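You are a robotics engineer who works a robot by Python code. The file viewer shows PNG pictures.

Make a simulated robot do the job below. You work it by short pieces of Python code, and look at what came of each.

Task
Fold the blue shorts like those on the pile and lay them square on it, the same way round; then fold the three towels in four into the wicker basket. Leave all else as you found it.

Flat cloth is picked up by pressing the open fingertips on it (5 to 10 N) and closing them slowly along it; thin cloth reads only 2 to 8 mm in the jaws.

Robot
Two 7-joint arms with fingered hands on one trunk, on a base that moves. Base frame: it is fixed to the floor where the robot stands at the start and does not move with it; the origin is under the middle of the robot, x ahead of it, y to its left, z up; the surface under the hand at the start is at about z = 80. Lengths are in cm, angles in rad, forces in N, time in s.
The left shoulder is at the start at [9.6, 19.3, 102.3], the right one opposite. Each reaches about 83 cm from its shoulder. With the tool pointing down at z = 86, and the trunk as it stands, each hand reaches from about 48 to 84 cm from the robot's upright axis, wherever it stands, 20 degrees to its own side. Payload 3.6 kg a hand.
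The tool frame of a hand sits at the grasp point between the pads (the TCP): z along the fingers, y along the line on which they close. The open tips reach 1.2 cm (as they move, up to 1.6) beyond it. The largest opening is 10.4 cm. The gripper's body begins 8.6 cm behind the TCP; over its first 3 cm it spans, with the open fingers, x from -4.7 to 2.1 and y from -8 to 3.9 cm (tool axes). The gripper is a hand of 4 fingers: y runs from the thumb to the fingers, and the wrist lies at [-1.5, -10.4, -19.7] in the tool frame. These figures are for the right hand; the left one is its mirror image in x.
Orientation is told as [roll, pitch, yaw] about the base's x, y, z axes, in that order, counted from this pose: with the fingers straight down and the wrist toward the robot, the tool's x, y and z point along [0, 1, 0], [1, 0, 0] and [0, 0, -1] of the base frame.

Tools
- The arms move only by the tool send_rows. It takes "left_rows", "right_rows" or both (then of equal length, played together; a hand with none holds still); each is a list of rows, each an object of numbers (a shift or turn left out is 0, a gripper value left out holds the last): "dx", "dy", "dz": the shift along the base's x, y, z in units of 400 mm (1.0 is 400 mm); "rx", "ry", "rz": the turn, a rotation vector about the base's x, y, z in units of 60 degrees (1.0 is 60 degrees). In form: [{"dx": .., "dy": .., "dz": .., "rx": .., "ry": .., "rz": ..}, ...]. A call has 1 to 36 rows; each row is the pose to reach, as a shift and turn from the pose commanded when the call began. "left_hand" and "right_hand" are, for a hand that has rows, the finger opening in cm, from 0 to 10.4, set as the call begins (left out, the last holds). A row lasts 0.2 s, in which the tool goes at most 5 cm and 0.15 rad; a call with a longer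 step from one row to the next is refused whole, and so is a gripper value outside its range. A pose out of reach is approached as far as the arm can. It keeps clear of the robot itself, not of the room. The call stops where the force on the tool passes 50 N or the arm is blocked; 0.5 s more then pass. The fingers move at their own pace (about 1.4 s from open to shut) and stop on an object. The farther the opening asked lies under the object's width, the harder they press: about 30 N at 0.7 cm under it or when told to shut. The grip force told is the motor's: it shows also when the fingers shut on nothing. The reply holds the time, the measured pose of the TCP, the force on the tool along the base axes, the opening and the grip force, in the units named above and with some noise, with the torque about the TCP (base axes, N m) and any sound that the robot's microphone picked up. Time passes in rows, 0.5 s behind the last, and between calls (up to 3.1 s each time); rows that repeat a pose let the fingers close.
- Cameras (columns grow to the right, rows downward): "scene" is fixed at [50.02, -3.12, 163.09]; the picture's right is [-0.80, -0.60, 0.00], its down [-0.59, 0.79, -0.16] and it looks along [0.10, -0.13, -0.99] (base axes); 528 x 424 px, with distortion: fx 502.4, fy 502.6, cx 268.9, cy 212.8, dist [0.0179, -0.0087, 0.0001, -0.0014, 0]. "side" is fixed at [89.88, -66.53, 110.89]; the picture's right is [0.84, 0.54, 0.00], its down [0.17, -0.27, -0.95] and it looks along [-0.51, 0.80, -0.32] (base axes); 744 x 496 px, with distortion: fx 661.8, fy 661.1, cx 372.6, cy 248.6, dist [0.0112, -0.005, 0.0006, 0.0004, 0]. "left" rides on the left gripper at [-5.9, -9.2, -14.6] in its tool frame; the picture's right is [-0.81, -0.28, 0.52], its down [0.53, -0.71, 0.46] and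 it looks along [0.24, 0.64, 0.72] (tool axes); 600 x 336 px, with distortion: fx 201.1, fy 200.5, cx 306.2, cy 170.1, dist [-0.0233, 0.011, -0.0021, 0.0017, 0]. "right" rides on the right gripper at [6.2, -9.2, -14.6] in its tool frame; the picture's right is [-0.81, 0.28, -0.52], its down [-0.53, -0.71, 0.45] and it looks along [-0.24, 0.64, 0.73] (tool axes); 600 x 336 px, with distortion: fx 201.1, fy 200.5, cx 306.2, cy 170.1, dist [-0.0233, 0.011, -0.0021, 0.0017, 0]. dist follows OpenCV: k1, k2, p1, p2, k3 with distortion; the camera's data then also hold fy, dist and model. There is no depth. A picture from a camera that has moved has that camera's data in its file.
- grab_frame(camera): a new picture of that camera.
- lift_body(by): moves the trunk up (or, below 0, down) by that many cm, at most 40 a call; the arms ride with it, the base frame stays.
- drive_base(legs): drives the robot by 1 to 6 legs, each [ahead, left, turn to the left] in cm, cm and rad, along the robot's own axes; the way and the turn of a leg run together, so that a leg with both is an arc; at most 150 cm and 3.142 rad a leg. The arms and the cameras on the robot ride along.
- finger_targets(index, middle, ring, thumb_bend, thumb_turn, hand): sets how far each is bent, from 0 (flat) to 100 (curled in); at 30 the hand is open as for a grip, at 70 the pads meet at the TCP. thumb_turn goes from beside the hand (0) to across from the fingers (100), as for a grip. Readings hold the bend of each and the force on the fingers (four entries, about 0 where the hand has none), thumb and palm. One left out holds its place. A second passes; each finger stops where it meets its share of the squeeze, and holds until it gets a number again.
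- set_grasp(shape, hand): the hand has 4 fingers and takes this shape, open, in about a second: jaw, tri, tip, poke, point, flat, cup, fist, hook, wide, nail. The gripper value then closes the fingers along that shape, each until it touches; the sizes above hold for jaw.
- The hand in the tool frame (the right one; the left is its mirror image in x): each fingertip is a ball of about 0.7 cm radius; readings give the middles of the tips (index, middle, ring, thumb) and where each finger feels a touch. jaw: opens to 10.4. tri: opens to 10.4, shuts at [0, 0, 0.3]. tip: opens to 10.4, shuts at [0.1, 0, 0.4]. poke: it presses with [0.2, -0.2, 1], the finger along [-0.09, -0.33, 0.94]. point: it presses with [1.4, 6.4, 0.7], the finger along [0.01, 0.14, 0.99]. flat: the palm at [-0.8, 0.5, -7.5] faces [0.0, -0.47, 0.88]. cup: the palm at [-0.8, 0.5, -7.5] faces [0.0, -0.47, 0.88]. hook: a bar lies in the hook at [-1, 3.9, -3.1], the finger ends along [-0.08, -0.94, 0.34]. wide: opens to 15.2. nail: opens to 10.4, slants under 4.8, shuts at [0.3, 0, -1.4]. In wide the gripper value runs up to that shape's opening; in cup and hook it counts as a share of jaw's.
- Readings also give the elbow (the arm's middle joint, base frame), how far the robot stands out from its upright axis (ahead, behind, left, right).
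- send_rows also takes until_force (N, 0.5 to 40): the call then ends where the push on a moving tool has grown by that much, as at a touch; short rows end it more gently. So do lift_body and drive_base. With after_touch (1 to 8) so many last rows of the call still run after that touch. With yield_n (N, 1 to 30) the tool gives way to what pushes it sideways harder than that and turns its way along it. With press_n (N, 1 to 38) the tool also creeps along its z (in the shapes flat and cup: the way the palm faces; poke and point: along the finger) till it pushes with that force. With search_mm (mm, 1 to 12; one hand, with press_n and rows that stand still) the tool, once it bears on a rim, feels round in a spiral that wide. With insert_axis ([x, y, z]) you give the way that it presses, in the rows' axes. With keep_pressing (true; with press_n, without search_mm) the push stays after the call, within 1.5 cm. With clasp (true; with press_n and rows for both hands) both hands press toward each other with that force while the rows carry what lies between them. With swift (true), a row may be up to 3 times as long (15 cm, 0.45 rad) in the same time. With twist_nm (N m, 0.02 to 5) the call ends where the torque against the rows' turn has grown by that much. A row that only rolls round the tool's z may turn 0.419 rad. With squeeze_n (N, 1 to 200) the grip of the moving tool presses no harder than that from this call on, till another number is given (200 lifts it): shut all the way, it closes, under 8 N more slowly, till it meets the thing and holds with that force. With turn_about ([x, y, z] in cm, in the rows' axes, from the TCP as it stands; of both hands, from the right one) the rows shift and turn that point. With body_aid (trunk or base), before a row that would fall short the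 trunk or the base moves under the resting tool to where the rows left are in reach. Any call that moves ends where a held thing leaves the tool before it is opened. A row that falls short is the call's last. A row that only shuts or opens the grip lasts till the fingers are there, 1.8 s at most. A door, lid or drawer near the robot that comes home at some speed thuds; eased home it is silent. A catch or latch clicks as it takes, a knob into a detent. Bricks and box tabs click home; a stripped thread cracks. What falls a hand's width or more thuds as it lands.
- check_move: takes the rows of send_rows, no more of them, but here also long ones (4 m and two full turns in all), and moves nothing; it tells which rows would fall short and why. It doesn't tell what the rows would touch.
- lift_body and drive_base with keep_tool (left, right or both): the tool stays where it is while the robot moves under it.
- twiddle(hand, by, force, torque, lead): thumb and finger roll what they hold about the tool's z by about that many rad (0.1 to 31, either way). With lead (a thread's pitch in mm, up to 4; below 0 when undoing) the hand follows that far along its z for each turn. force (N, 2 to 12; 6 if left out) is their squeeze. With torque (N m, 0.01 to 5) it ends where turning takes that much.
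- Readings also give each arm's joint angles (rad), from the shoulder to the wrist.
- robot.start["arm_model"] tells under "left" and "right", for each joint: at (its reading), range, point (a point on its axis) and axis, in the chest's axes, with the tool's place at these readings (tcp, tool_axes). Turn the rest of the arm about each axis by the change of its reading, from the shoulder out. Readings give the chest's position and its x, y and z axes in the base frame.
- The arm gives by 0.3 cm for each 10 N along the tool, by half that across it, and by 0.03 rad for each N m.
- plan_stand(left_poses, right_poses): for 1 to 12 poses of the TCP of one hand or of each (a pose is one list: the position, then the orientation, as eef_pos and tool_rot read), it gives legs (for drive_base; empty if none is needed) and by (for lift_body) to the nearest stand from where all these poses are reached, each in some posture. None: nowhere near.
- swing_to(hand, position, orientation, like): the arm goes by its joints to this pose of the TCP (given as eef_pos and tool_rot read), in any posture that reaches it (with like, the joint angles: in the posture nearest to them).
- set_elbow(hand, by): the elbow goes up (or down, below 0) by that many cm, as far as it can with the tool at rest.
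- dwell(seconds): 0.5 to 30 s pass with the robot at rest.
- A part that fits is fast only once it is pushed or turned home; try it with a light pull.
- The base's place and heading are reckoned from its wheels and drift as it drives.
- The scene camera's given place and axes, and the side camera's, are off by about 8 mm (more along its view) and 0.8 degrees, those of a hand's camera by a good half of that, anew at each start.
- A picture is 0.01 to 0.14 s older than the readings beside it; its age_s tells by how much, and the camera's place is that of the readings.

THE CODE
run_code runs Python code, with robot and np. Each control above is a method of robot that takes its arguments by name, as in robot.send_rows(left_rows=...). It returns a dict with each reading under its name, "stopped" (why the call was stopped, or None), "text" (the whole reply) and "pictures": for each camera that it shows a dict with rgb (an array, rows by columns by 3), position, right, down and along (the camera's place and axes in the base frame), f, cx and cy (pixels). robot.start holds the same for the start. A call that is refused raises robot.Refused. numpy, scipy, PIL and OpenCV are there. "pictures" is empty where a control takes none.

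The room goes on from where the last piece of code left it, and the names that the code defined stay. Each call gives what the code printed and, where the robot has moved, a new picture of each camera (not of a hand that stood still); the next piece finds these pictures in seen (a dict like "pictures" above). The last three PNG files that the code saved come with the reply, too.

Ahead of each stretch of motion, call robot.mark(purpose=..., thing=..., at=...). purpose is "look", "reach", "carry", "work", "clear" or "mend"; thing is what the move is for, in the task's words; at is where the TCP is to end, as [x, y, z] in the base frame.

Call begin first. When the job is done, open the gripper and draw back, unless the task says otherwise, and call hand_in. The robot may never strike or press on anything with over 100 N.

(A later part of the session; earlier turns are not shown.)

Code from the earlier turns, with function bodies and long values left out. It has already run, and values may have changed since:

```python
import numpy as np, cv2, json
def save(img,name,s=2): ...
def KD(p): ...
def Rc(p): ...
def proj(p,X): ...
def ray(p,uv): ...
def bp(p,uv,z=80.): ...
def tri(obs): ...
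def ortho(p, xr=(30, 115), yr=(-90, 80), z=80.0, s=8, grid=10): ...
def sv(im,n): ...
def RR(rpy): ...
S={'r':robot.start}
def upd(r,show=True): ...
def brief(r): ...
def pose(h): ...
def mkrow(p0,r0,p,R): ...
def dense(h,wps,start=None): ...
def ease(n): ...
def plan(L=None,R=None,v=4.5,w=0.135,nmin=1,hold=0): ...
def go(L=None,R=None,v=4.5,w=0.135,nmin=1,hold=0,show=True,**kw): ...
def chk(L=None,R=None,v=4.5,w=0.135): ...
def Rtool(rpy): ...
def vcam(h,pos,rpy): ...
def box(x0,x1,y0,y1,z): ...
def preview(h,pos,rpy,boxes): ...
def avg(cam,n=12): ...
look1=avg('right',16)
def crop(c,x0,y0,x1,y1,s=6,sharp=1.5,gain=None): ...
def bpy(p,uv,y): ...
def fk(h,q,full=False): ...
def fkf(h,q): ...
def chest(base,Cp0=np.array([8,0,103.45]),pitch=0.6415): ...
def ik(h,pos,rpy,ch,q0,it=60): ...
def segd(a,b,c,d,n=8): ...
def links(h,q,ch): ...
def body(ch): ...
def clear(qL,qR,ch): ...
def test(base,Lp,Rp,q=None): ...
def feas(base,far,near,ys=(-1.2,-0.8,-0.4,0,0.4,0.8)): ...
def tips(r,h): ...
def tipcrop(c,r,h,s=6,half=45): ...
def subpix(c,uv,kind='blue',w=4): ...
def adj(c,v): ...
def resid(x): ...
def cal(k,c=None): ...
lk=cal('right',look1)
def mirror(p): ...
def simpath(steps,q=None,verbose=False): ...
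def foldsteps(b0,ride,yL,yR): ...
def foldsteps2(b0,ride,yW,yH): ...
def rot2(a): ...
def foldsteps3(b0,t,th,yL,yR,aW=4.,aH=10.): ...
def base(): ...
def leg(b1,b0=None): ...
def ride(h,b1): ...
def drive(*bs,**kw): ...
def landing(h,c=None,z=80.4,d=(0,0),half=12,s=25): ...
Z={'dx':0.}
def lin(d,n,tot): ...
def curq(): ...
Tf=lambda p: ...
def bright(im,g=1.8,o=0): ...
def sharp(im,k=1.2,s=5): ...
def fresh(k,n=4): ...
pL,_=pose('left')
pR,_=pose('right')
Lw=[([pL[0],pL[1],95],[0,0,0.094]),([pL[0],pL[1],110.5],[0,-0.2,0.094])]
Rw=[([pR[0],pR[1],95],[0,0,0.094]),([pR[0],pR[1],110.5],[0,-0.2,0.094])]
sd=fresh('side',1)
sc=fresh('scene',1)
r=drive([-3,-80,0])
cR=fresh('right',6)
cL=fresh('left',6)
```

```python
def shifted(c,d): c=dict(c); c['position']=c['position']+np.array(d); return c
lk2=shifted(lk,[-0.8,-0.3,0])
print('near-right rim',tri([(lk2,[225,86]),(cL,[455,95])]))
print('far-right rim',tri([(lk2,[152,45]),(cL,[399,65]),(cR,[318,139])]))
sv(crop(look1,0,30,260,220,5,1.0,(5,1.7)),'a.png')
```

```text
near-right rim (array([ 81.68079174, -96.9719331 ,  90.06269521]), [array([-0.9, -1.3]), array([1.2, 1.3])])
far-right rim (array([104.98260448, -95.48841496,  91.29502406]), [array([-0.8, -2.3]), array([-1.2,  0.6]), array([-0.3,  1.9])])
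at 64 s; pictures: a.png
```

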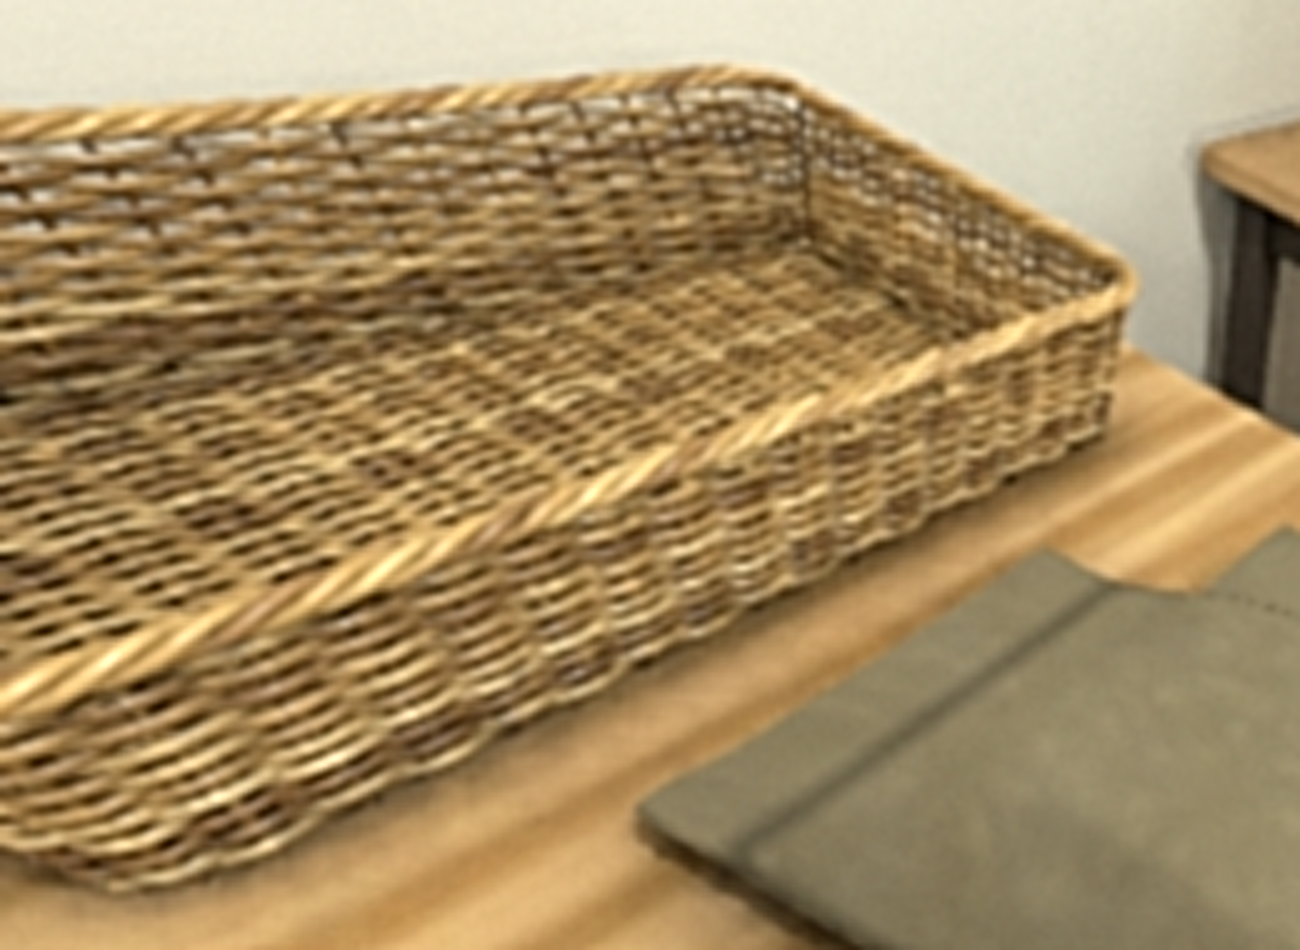

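```python
YW=0.08
def pair(x,z,pitch,dy=0):
    y=-71.4+(x-50.2)*YW+dy
    return ([x,y,z],[0,pitch,YW]),([x+20.45*np.sin(YW),y-20.45*np.cos(YW),z],[0,pitch,YW])
def pairs(lst): 
    a=[pair(*x) for x in lst]; return [p[0] for p in a],[p[1] for p in a]
Lw,Rw=pairs([(66,110,-0.45),(73,108.6,-0.58),(74.5,103,-0.62),(68,101,-0.68),(61.5,98,-0.75),(56,92.5,-0.82),(52,88,-0.88),(50.2,86.2,-0.9)])
r=chk(L=Lw,R=Rw,v=3); print(simpath([(base(),a[0]+a[1],b[0]+b[1]) for a,b in zip(Lw,Rw)],curq()))
if 'every row is in reach' in r['text']:
    robot.mark(purpose='carry',thing='the blue shorts onto the pile',at=Rw[-1][0])
    r=go(L=Lw[:3],R=Rw[:3],v=2.2)
```

```text
25 rows: right hand would fall short: row 18, 19, 20, 21, 22, 23, 24, 25 (row 18: joint 5 at its end (1 is at the shoulder); short by 1.8 cm and 0.017 rad; another posture of the arm reaches the last pose; with body_aid the robot looks for a place from which the rows are in reach)
left fingertips at the last pose, as now bent (base frame): [[50.7, -72.0, 86.2], [50.6, -70.4, 86.1], [49.9, -68.6, 86.2], [49.5, -71.7, 84.9]]
right fingertips at the last pose, as now bent (base frame): [[52.0, -91.1, 86.0], [52.0, -93.0, 86.0], [51.9, -94.5, 86.1], [50.8, -91.9, 84.6]]
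(np.float64(5.9), np.float64(-1.2), np.float64(93.0))
at 65 s; pictures: scene, side
```

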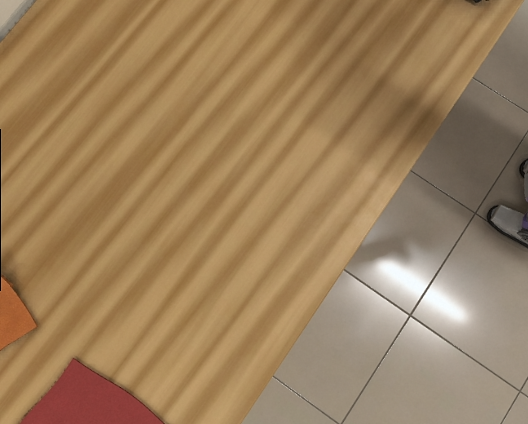

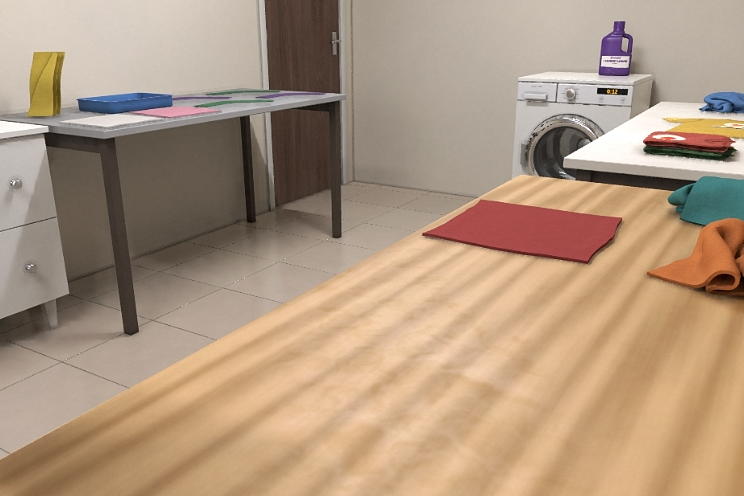

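```python
import io,contextlib
def okq(L=None,R=None,v=4.5):
    b=io.StringIO()
    with contextlib.redirect_stdout(b): r=chk(L=L,R=R,v=v)
    return r['text'].split('\n')[0][:230]
for pe in(-0.75,-0.6,-0.45):
    Lw,Rw=pairs([(66,110,-0.4),(73,108.6,-0.5),(74.5,103,-0.5),(68,101,-0.5),(61.5,98,(-0.5+pe)/2),(56,92.5,pe),(52,88,pe),(50.2,86.2,pe)])
    print(pe,okq(Lw,Rw,3))
    if pe==-0.6: simpath([(base(),a[0]+a[1],b[0]+b[1]) for a,b in zip(Lw,Rw)][3:],curq(),True)
print(curq())
```

```text
-0.75 right hand would fall short: row 20, 21, 22, 23, 24, 25 (row 20: joint 5 at its end (1 is at the shoulder); short by 2.2 cm and 0.035 rad; another posture of the arm reaches the last pose; with body_aid the robot looks for a place
-0.6 right hand would fall short: row 23, 24, 25 (row 23: joint 5 at its end (1 is at the shoulder); short by 1.3 cm and 0.017 rad; another posture of the arm reaches the last pose; with body_aid the robot looks for a place from which 
[ -2.8 -80.2   0. ] [ 2.3  0.6 -1.3  1.7  0.6 -1.4  1.1] [ 2.2  0.6 -1.2  1.6 -2.5  1.2 -2.2] [ 3.3 17.7]
[ -2.8 -80.2   0. ] [ 2.2  0.7 -1.4  2.   0.5 -1.5  1.3] [ 2.1  0.8 -1.2  2.  -2.6  1.3 -2. ] [ 3.3 12.7]
[ -2.8 -80.2   0. ] [ 2.1  0.7 -1.4  2.2  0.3 -1.6  1.5] [ 2.   0.9 -1.3  2.2 -2.8  1.3 -1.9] [ 3.3 10.8]
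[ -2.8 -80.2   0. ] [ 2.   0.7 -1.5  2.4  0.2 -1.7  1.6] [ 2.8  0.7 -2.3  2.4 -2.9  1.3 -1.1] [ 2.9 10.2]
[ -2.8 -80.2   0. ] [ 2.   0.7 -1.6  2.4  0.1 -1.8  1.6] [ 2.9  0.5 -2.5  2.4 -2.9  1.3 -0.8] [2.2 9.8]
-0.45 every row is in reach
{'left': array([ 2.539,  0.552, -1.155,  1.717,  1.122, -1.801,  1.086]), 'right': array([ 2.477,  0.588, -1.084,  1.67 , -2.002,  1.693, -2.269])}
at 65 s; pictures: scene, side
```

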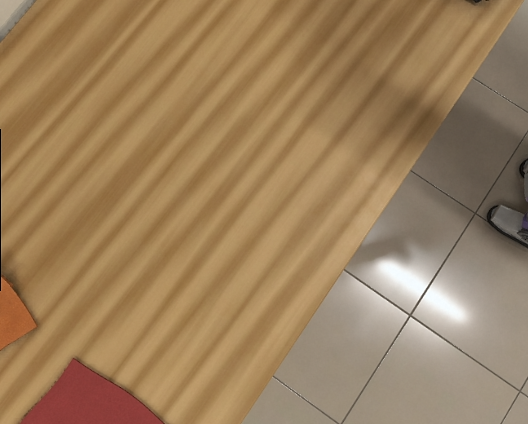

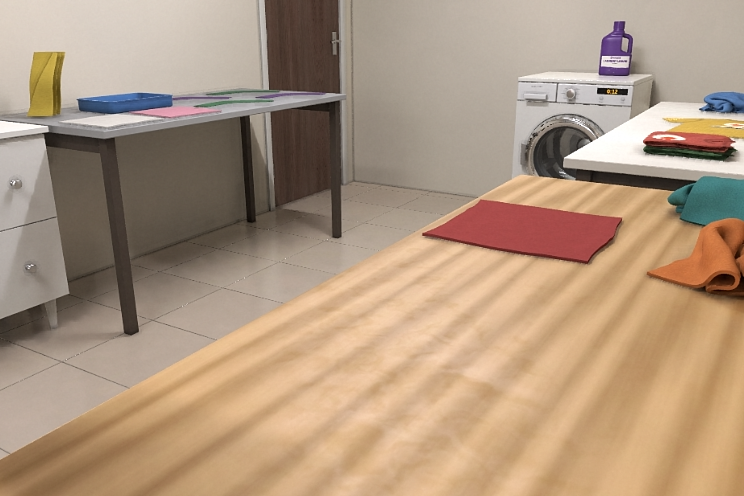

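```python
Lw,Rw=pairs([(66,110,-0.4),(73,108.6,-0.5),(74.5,103,-0.5)])
robot.mark(purpose='carry',thing='the blue shorts onto the pile',at=pair(50.2,86,0)[1][0])
r=go(L=Lw,R=Rw,v=2.2)
cR=fresh('right',4); cL=fresh('left',4)
sv(np.vstack([crop(cR,0,0,600,336,2,1.0,(5,1.7)),crop(cL,0,0,600,336,2,1.0,(5,1.5))]),'a.png')
```

```text
t 68.8 stopped: None base [-2.85, -80.2, 0.006]
  left [74.47, -69.51, 103.08] [0.002, -0.501, 0.084] F [-0.3, -0.8, -0.9] w 0.0 gf 25.3 ff [0.0, 0.1, 0.1, 0.0, 0.0, 0.0] elb [35.9, -50.6, 106.3]
  right [76.02, -89.86, 103.05] [0.0, -0.499, 0.084] F [-0.1, 2.0, -1.2] w 0.0 gf 24.9 ff [0.1, 0.0, 0.1, 0.0, 0.0, 0.0] elb [36.4, -109.6, 104.9]
  >> left joints allow a turn about the tool's z of: [1.396, -1.222] | right joints allow a turn about the tool's z of: [1.222, -0.349]
at 69 s; pictures: scene, right, left, side, a.png
```

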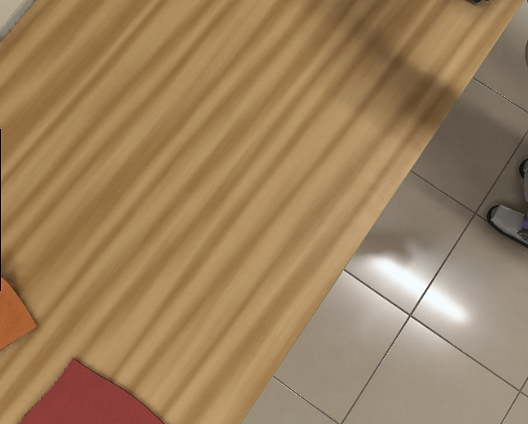

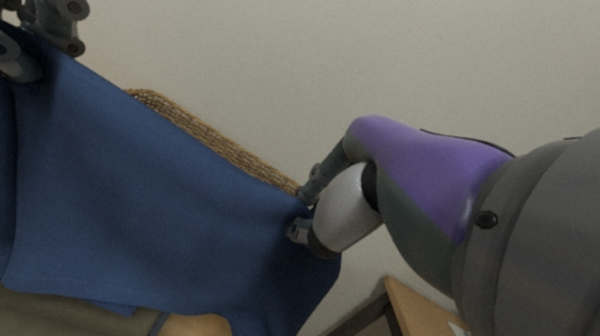

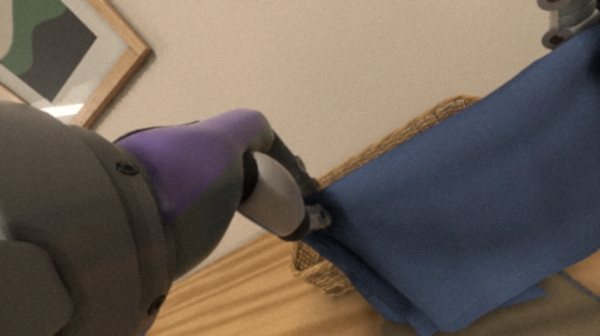

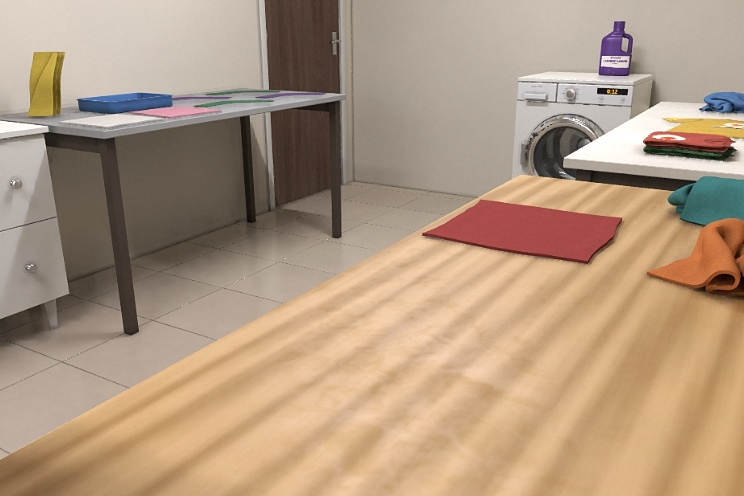

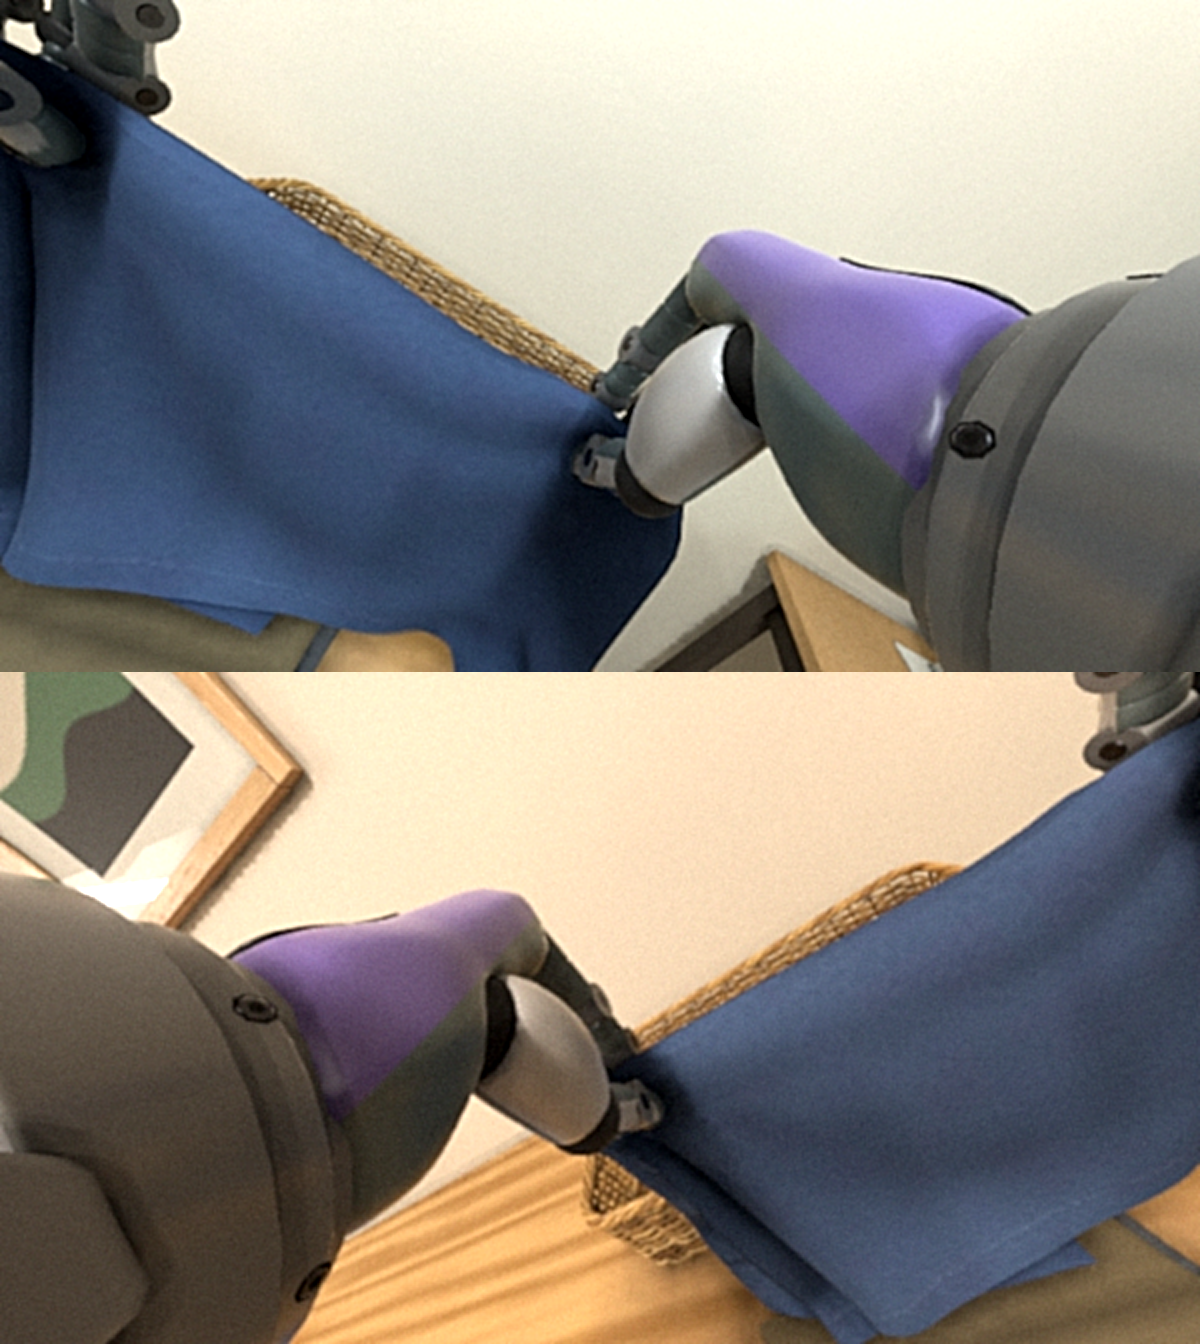

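```python
print('corner on pile',tri([(cR,[130,317]),(cL,[546,295.5])]))
print('hem inner (upper leg)',tri([(cR,[2,283]),(cL,[440,331])]))
print('pile waist corner',tri([(cR,[160,314]),(cL,[560,272])]))
sv(np.hstack([bright(ortho(cR,(62,90),(-104,-60),83,15,5),1.7),bright(ortho(cL,(62,90),(-100,-56),83,15,5),1.5)]),'a.png')
sv(np.hstack([crop(cR,0,236,260,336,3,1.0,(5,2.4)),crop(cL,340,236,600,336,3,1.0,(5,2.2))]),'b.png')
```

```text
corner on pile (array([ 72.77343465, -82.45507328,  83.66444378]), [array([-0.6,  0.9]), array([-0.9, -0.9])])
hem inner (upper leg) (array([ 71.81424719, -72.49999073,  83.51802893]), [array([ 0.5, -0.3]), array([0.2, 0.3])])
pile waist corner (array([ 73.90284483, -84.67427448,  84.18552046]), [array([ 0.4, -0.7]), array([0.8, 0.6])])
at 69 s; pictures: a.png, b.png
```

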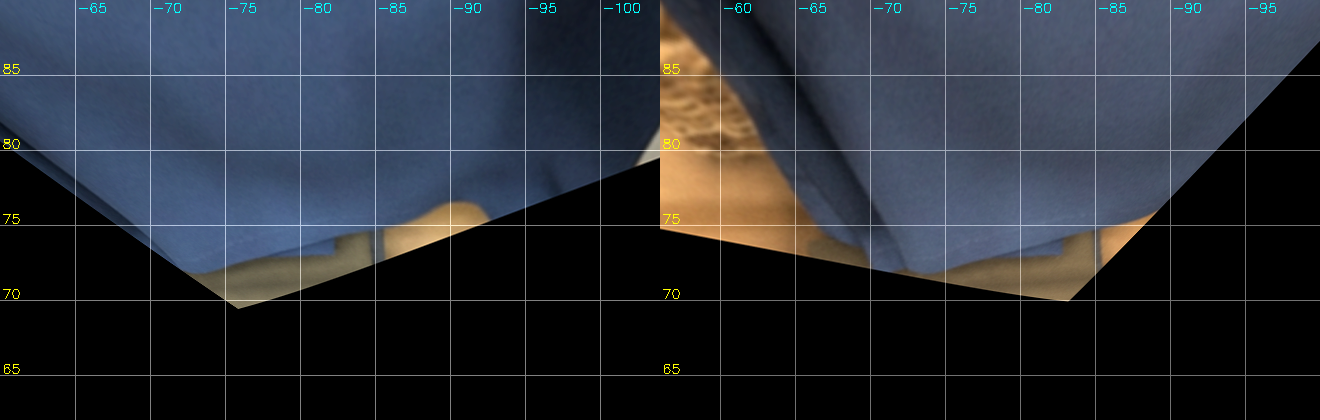

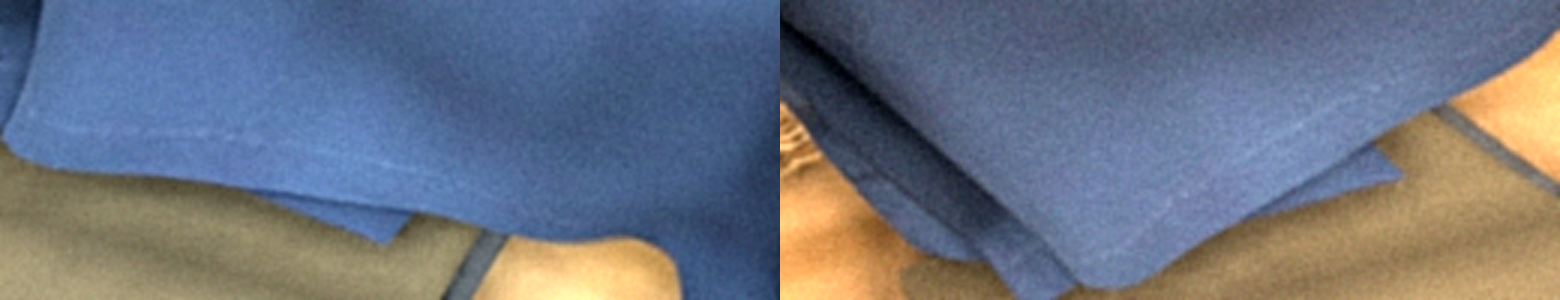

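```python
Lw,Rw=pairs([(75.3,110.5,-0.5)])
print(okq(Lw,Rw))
robot.mark(purpose='mend',thing='free the caught waistband of the blue shorts',at=Rw[0][0])
r=go(L=Lw,R=Rw,v=2.2,hold=1)
cR=fresh('right',4); cL=fresh('left',4)
sv(np.hstack([crop(cR,0,186,260,336,3,1.0,(5,2.4)),crop(cL,340,186,600,336,3,1.0,(5,2.2))]),'b.png')
```

```text
every row is in reach
t 73.7 stopped: None base [-2.84, -80.2, 0.006]
  left [75.3, -69.41, 110.44] [0.002, -0.497, 0.073] F [-0.4, -1.0, -1.7] w 0.0 gf 24.9 ff [0.0, 0.1, 0.0, 0.1, 0.0, 0.0] elb [36.0, -53.4, 110.1]
  right [77.02, -89.79, 110.45] [-0.002, -0.506, 0.079] F [-0.4, 2.6, -1.5] w 0.0 gf 25.1 ff [0.1, 0.1, 0.0, 0.0, 0.2, 0.0] elb [36.6, -106.3, 109.5]
  >> left joints allow a turn about the tool's z of: [1.047, -0.873] | right joints allow a turn about the tool's z of: [0.873, -0.175]
at 74 s; pictures: scene, right, left, side, b.png
```

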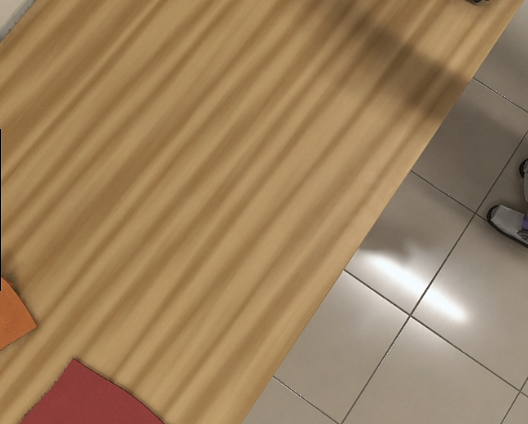

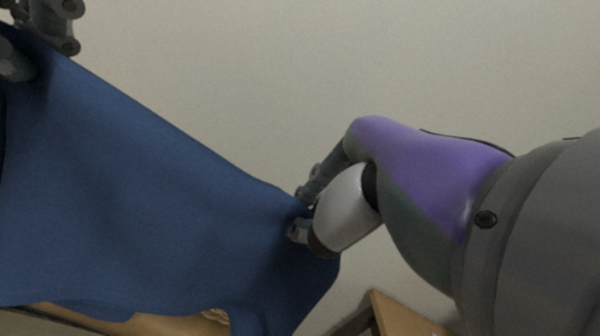

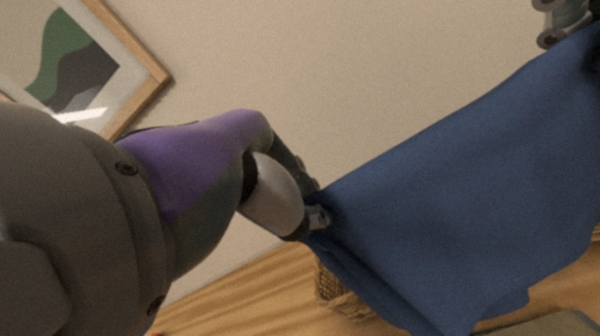

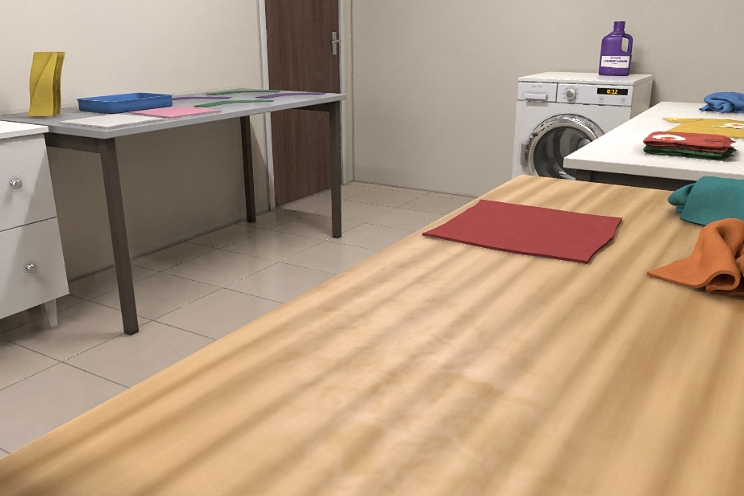

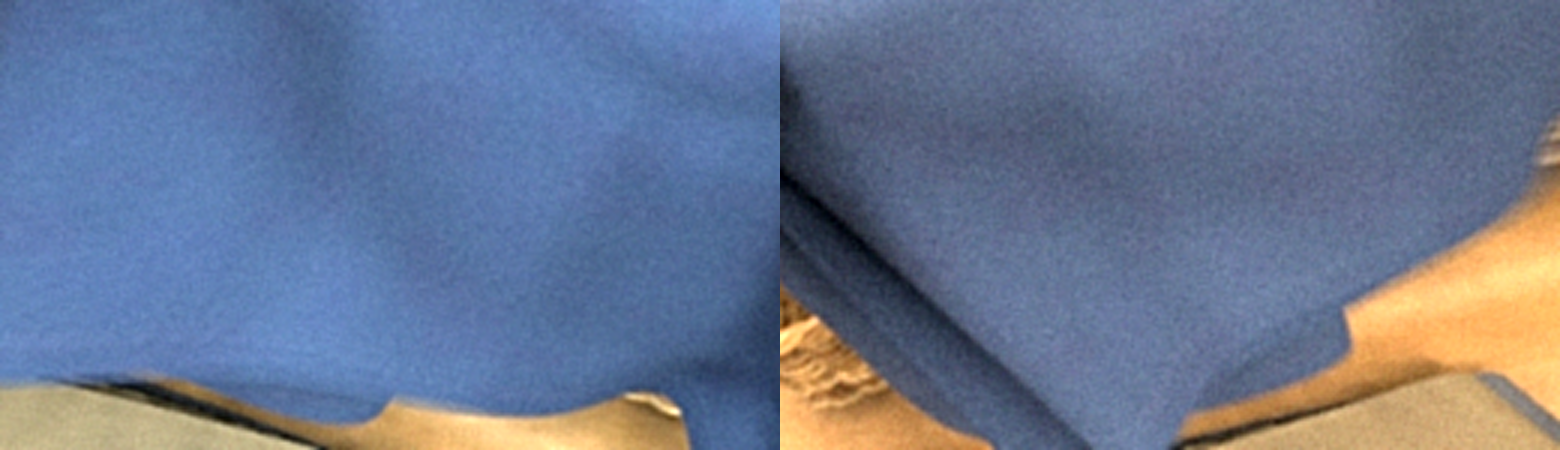

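```python
print(tri([(cR,[126,323]),(cL,[530,303])]))
for z in (84,85,86): print(z,bp(cR,[[80,319],[100,326],[115,327],[126,323]],z).round(1).tolist(),bp(cL,[[478,323],[500,317],[530,303]],z).round(1).tolist())
print('pile far edge',bp(cL,[[475,334],[520,322],[574,311]],83).round(1).tolist(),bp(cR,[[30,316],[100,335]],83).round(1).tolist())
```

```text
(array([ 75.96093742, -81.91408793,  84.88468523]), [array([-0.5,  0.8]), array([-0.7, -0.8])])
84 [[75.3, -77.6, 84.0], [75.3, -79.8, 84.0], [75.7, -81.1, 84.0], [76.4, -81.8, 84.0]] [[75.5, -76.0, 84.0], [75.6, -78.5, 84.0], [76.3, -82.1, 84.0]]
85 [[74.9, -77.8, 85.0], [74.9, -79.9, 85.0], [75.3, -81.3, 85.0], [76.0, -81.9, 85.0]] [[75.1, -76.0, 85.0], [75.2, -78.4, 85.0], [75.8, -81.9, 85.0]]
86 [[74.5, -78.1, 86.0], [74.6, -80.1, 86.0], [74.9, -81.4, 86.0], [75.6, -82.0, 86.0]] [[74.7, -76.0, 86.0], [74.7, -78.4, 86.0], [75.4, -81.7, 86.0]]
pile far edge [[75.0, -75.0, 83.0], [75.2, -80.0, 83.0], [75.3, -85.0, 83.0]] [[74.6, -73.6, 83.0], [75.0, -80.3, 83.0]]
at 74 s; pictures: none, as the robot has not moved
```

```python
Lw,Rw=pairs([(77.4,110.0,-0.55),(77.4,106.8,-0.55),(74.5,102.6,-0.52),(68,101.5,-0.5),(61.5,98.3,-0.5),(56,92.7,-0.47),(53,88.5,-0.46)])
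t=okq(Lw,Rw,2.0); print(t)
if t.startswith('every'):
    robot.mark(purpose='carry',thing='the blue shorts onto the pile',at=Rw[-1][0])
    r=go(L=Lw,R=Rw,v=2.0)
    cR=fresh('right',4); cL=fresh('left',4)
    sv(np.vstack([crop(cR,0,0,600,336,2,1.0,(5,1.7)),crop(cL,0,0,600,336,2,1.0,(5,1.5))]),'a.png')
```

```text
every row is in reach
t 80.4 stopped: None base [-2.85, -80.2, 0.006]
  left [52.98, -71.14, 88.52] [-0.003, -0.457, 0.082] F [0.6, -1.2, -0.5] w 0.0 gf 25.1 ff [0.1, 0.1, 0.0, 0.0, 0.0, 0.0] elb [31.6, -42.4, 99.1]
  right [54.6, -91.64, 88.52] [0.0, -0.457, 0.075] F [-0.1, 2.8, -0.3] w 0.0 gf 25.3 ff [0.0, 0.1, 0.1, 0.0, 0.1, 0.1] elb [28.5, -121.8, 96.9]
  >> left joints allow a turn about the tool's z of: [4.538, -1.222] | right joints allow a turn about the tool's z of: [0.698, -0.873]
at 80 s; pictures: scene, right, left, side, a.png
```

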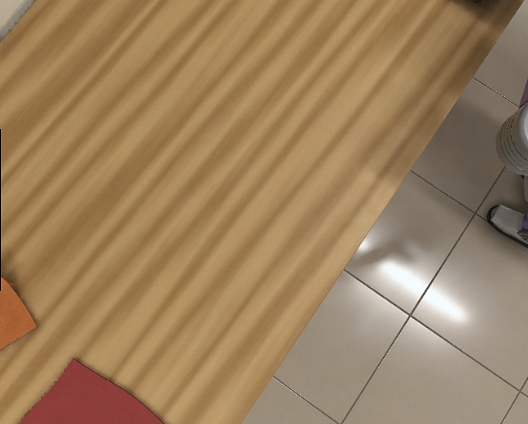

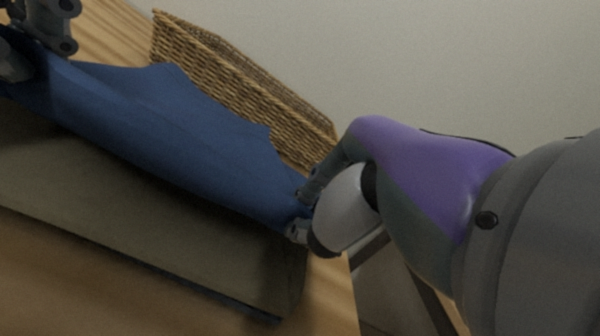

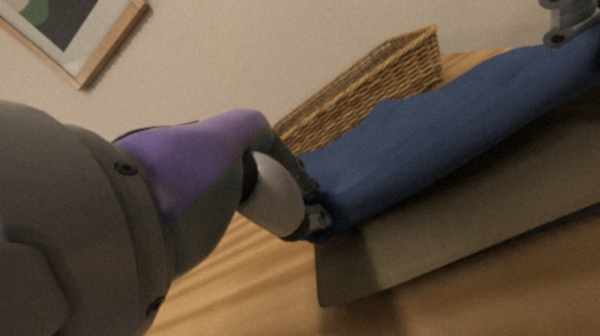

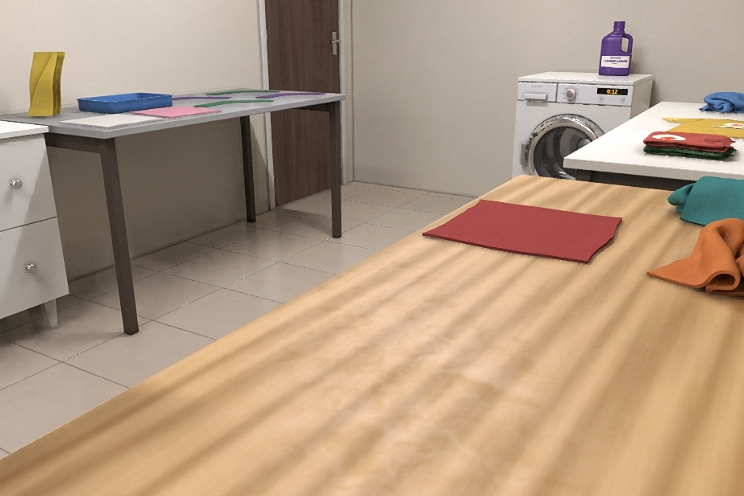

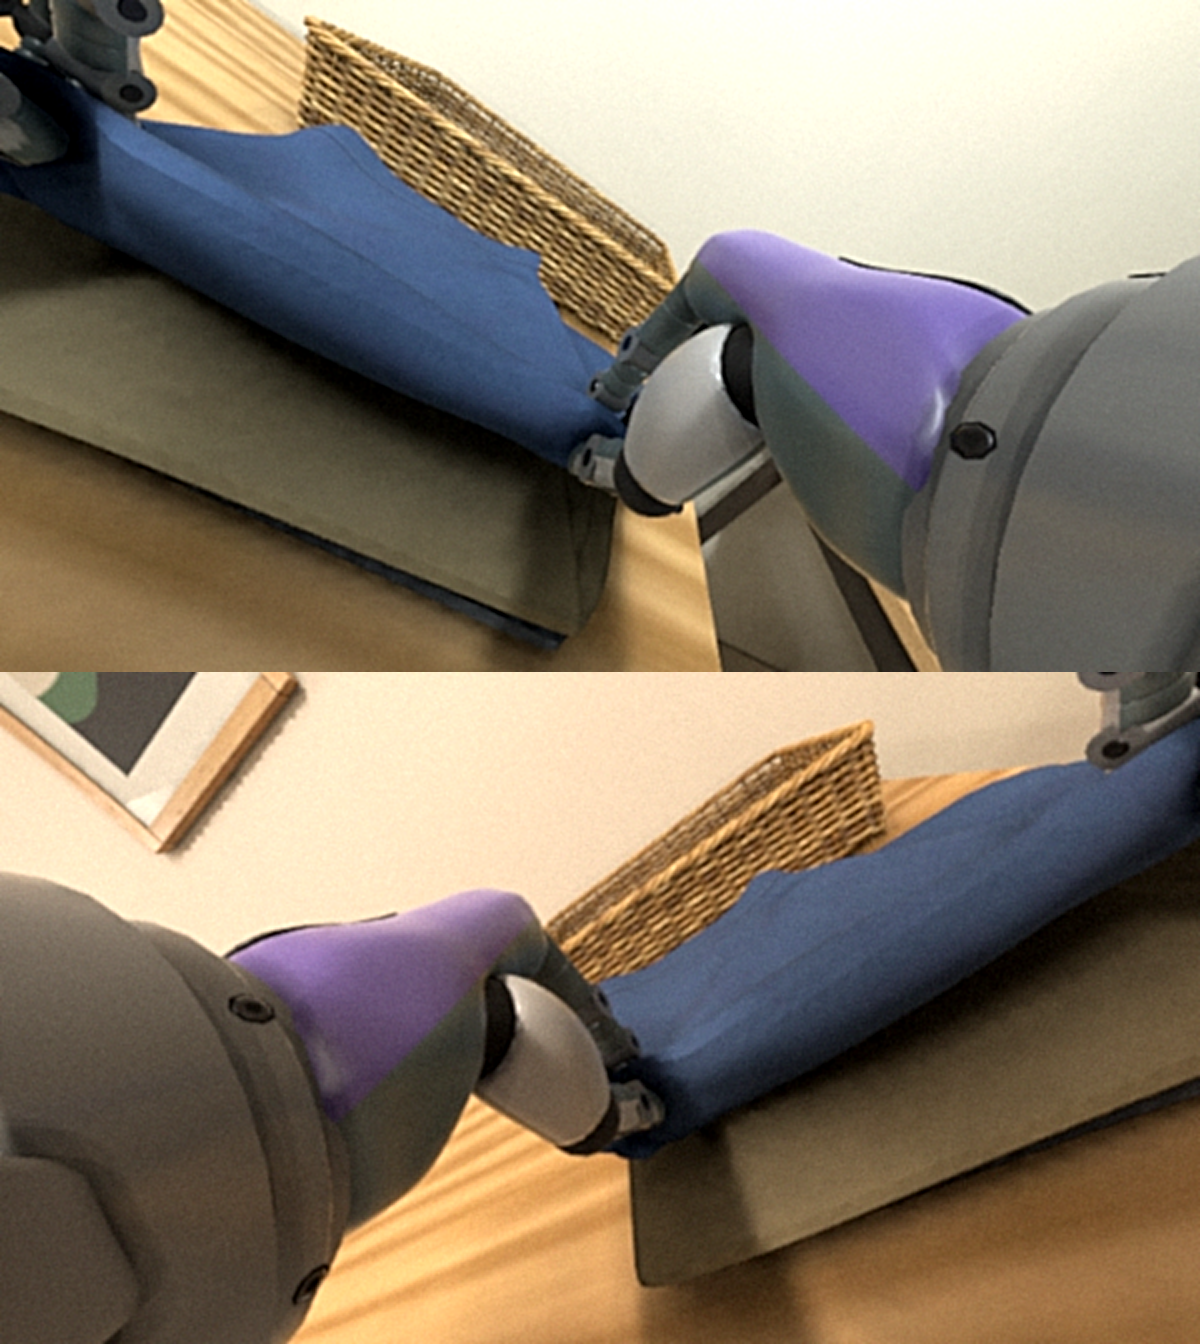

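```python
print('pile near-left',bp(cL,[[322,306]],82.7).round(1),'near-right',bp(cR,[[284,319]],82.5).round(1))
print('near edge',bp(cL,[[400,283],[500,243],[595,203]],82.7).round(1).tolist(),bp(cR,[[3,206],[120,250],[240,300]],82.7).round(1).tolist())
print('pile left edge',bp(cL,[[316,250],[319,295]],82.8).round(1).tolist(),'right edge',bp(cR,[[307,255],[303,290]],82.3).round(1).tolist())
print('waist side end',tri([(cR,[269,126]),(cL,[381,100])]))
print('waist fold end',bp(cR,[[174,63]],85).round(1),bp(cR,[[174,63]],86).round(1))
print(tips(S['r'],'left').round(1),tips(S['r'],'right').round(1))
```

```text
pile near-left [[ 47.7 -68.3  82.7]] near-right [[ 49.2 -94.6  82.5]]
near edge [[47.5, -74.9, 82.7], [47.9, -81.5, 82.7], [48.4, -86.4, 82.7]] [[47.7, -76.5, 82.7], [48.2, -82.3, 82.7], [48.9, -90.7, 82.7]]
pile left edge [[53.4, -67.7, 82.8], [48.6, -68.1, 82.8]] right edge [[56.8, -96.3, 82.3], [52.5, -96.2, 82.3]]
waist side end (array([ 74.93989417, -83.29883814,  86.34927365]), [array([-0.3,  0.4]), array([-0.3, -0.5])])
waist fold end [[ 77.1 -63.8  85. ]] [[ 74.1 -65.6  86. ]]
[[ 53.4 -71.7  88.3]
 [ 53.3 -70.   88.1]
 [ 52.7 -68.4  88.5]
 [ 51.9 -71.5  87.6]] [[ 54.8 -91.   88.2]
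 [ 54.8 -92.9  88.1]
 [ 54.7 -94.3  88.5]
 [ 53.  -91.9  87.5]]
at 80 s; pictures: none, as the robot has not moved
```

```python
Lw,Rw=pairs([(51,87,-0.46),(49.7,85.7,-0.45)])
t=okq(Lw,Rw,1.5); print(t)
if t.startswith('every'):
    r=go(L=Lw,R=Rw,v=1.5)
    cR=fresh('right',4); cL=fresh('left',4)
    sv(np.vstack([crop(cR,0,0,600,336,2,1.0,(5,1.9)),crop(cL,0,0,600,336,2,1.0,(5,1.6))]),'a.png')
```

```text
every row is in reach
t 81.9 stopped: None base [-2.84, -80.2, 0.006]
  left [49.71, -71.45, 85.76] [-0.004, -0.459, 0.082] F [1.0, -0.8, 2.1] w 0.0 gf 24.7 ff [0.0, 0.0, 0.0, 0.1, 0.1, 0.0] elb [31.4, -42.5, 97.1]
  right [51.33, -91.74, 85.73] [0.004, -0.448, 0.082] F [1.1, 2.1, 0.4] w 0.0 gf 25.3 ff [0.0, 0.0, 0.1, 0.0, 0.0, 0.0] elb [27.0, -122.8, 95.6]
  >> left joints allow a turn about the tool's z of: [4.712, -1.047] | right joints allow a turn about the tool's z of: [5.236, -0.873]
at 82 s; pictures: scene, right, left, side, a.png
```

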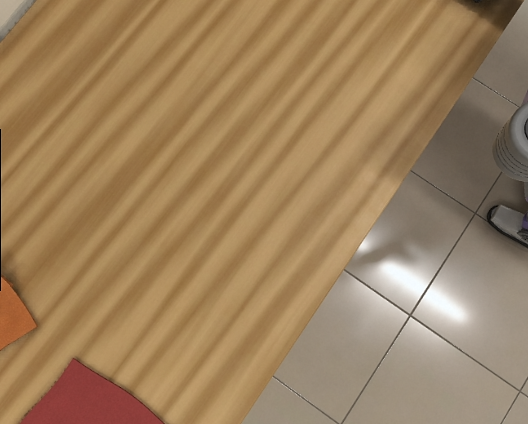

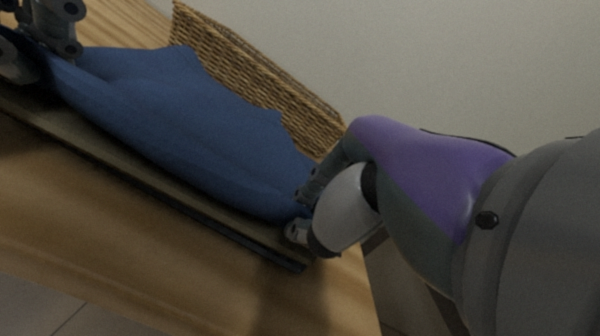

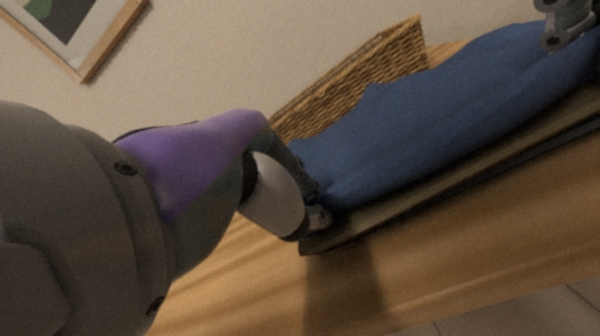

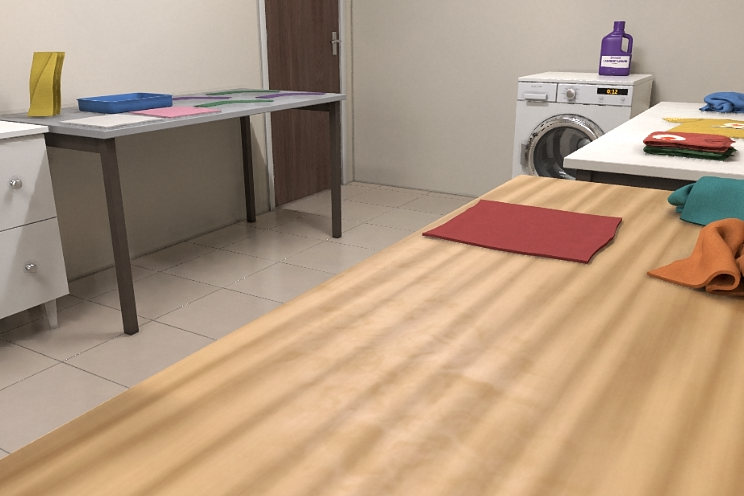

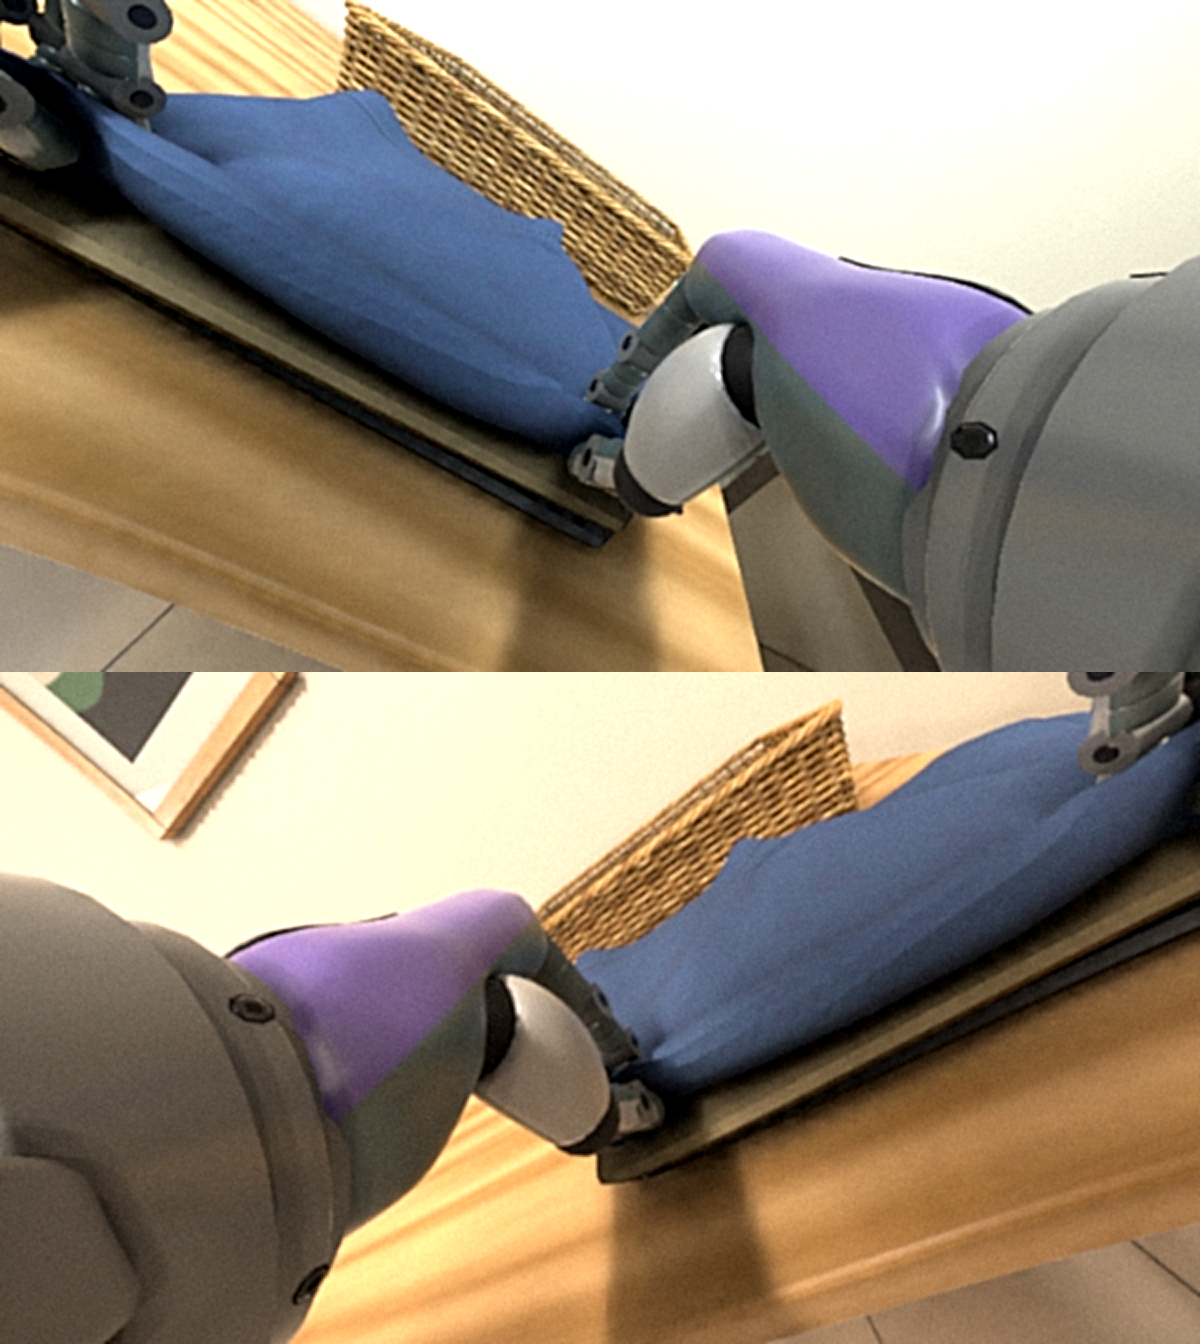

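```python
print('waist side end',tri([(cR,[280,111]),(cL,[369,84])]))
robot.mark(purpose='clear',thing='the blue shorts on the pile',at=[52,-96,101])
r=upd(robot.send_rows(left_rows=[Z]*2,right_rows=[Z]*2,left_hand=3.6,right_hand=3.6),False)
Lw=[([49,-71.4,89.5],[0,-0.4,0.08]),([53,-66,100],[0,0,0.0])]
Rw=[([50.6,-91.7,89.5],[0,-0.4,0.08]),([54,-96,100],[0,0,0.0])]
print(okq(Lw,Rw,3))
r=go(L=Lw,R=Rw,v=3)
cR=fresh('right',6); cL=fresh('left',6)
sv(np.hstack([bright(ortho(cR,(42,84),(-104,-58),85,14,5),1.7),bright(ortho(cL,(42,84),(-104,-58),85,14,5),1.5)]),'a.png')
```

```text
waist side end (array([ 72.7313461 , -83.29579606,  86.64554568]), [array([ 0.2, -0.4]), array([0.3, 0.4])])
every row is in reach
t 85.1 stopped: None base [-2.85, -80.2, 0.006]
  left [52.94, -66.06, 100.01] [0.002, 0.002, 0.0] F [-0.3, -0.3, -0.1] w 3.56 gf 0.0 ff [0.0, 0.1, 0.0, 0.1, 0.1, 0.0] elb [31.0, -41.8, 106.1]
  right [54.0, -96.03, 100.0] [0.0, -0.005, 0.002] F [-0.8, 0.3, -0.3] w 3.6 gf 0.0 ff [0.0, 0.1, 0.0, 0.1, 0.0, 0.0] elb [31.2, -119.3, 105.1]
  >> left joints allow a turn about the tool's z of: [2.269, -2.094] | right joints allow a turn about the tool's z of: [2.094, -0.698]
at 85 s; pictures: scene, right, left, side, a.png
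```

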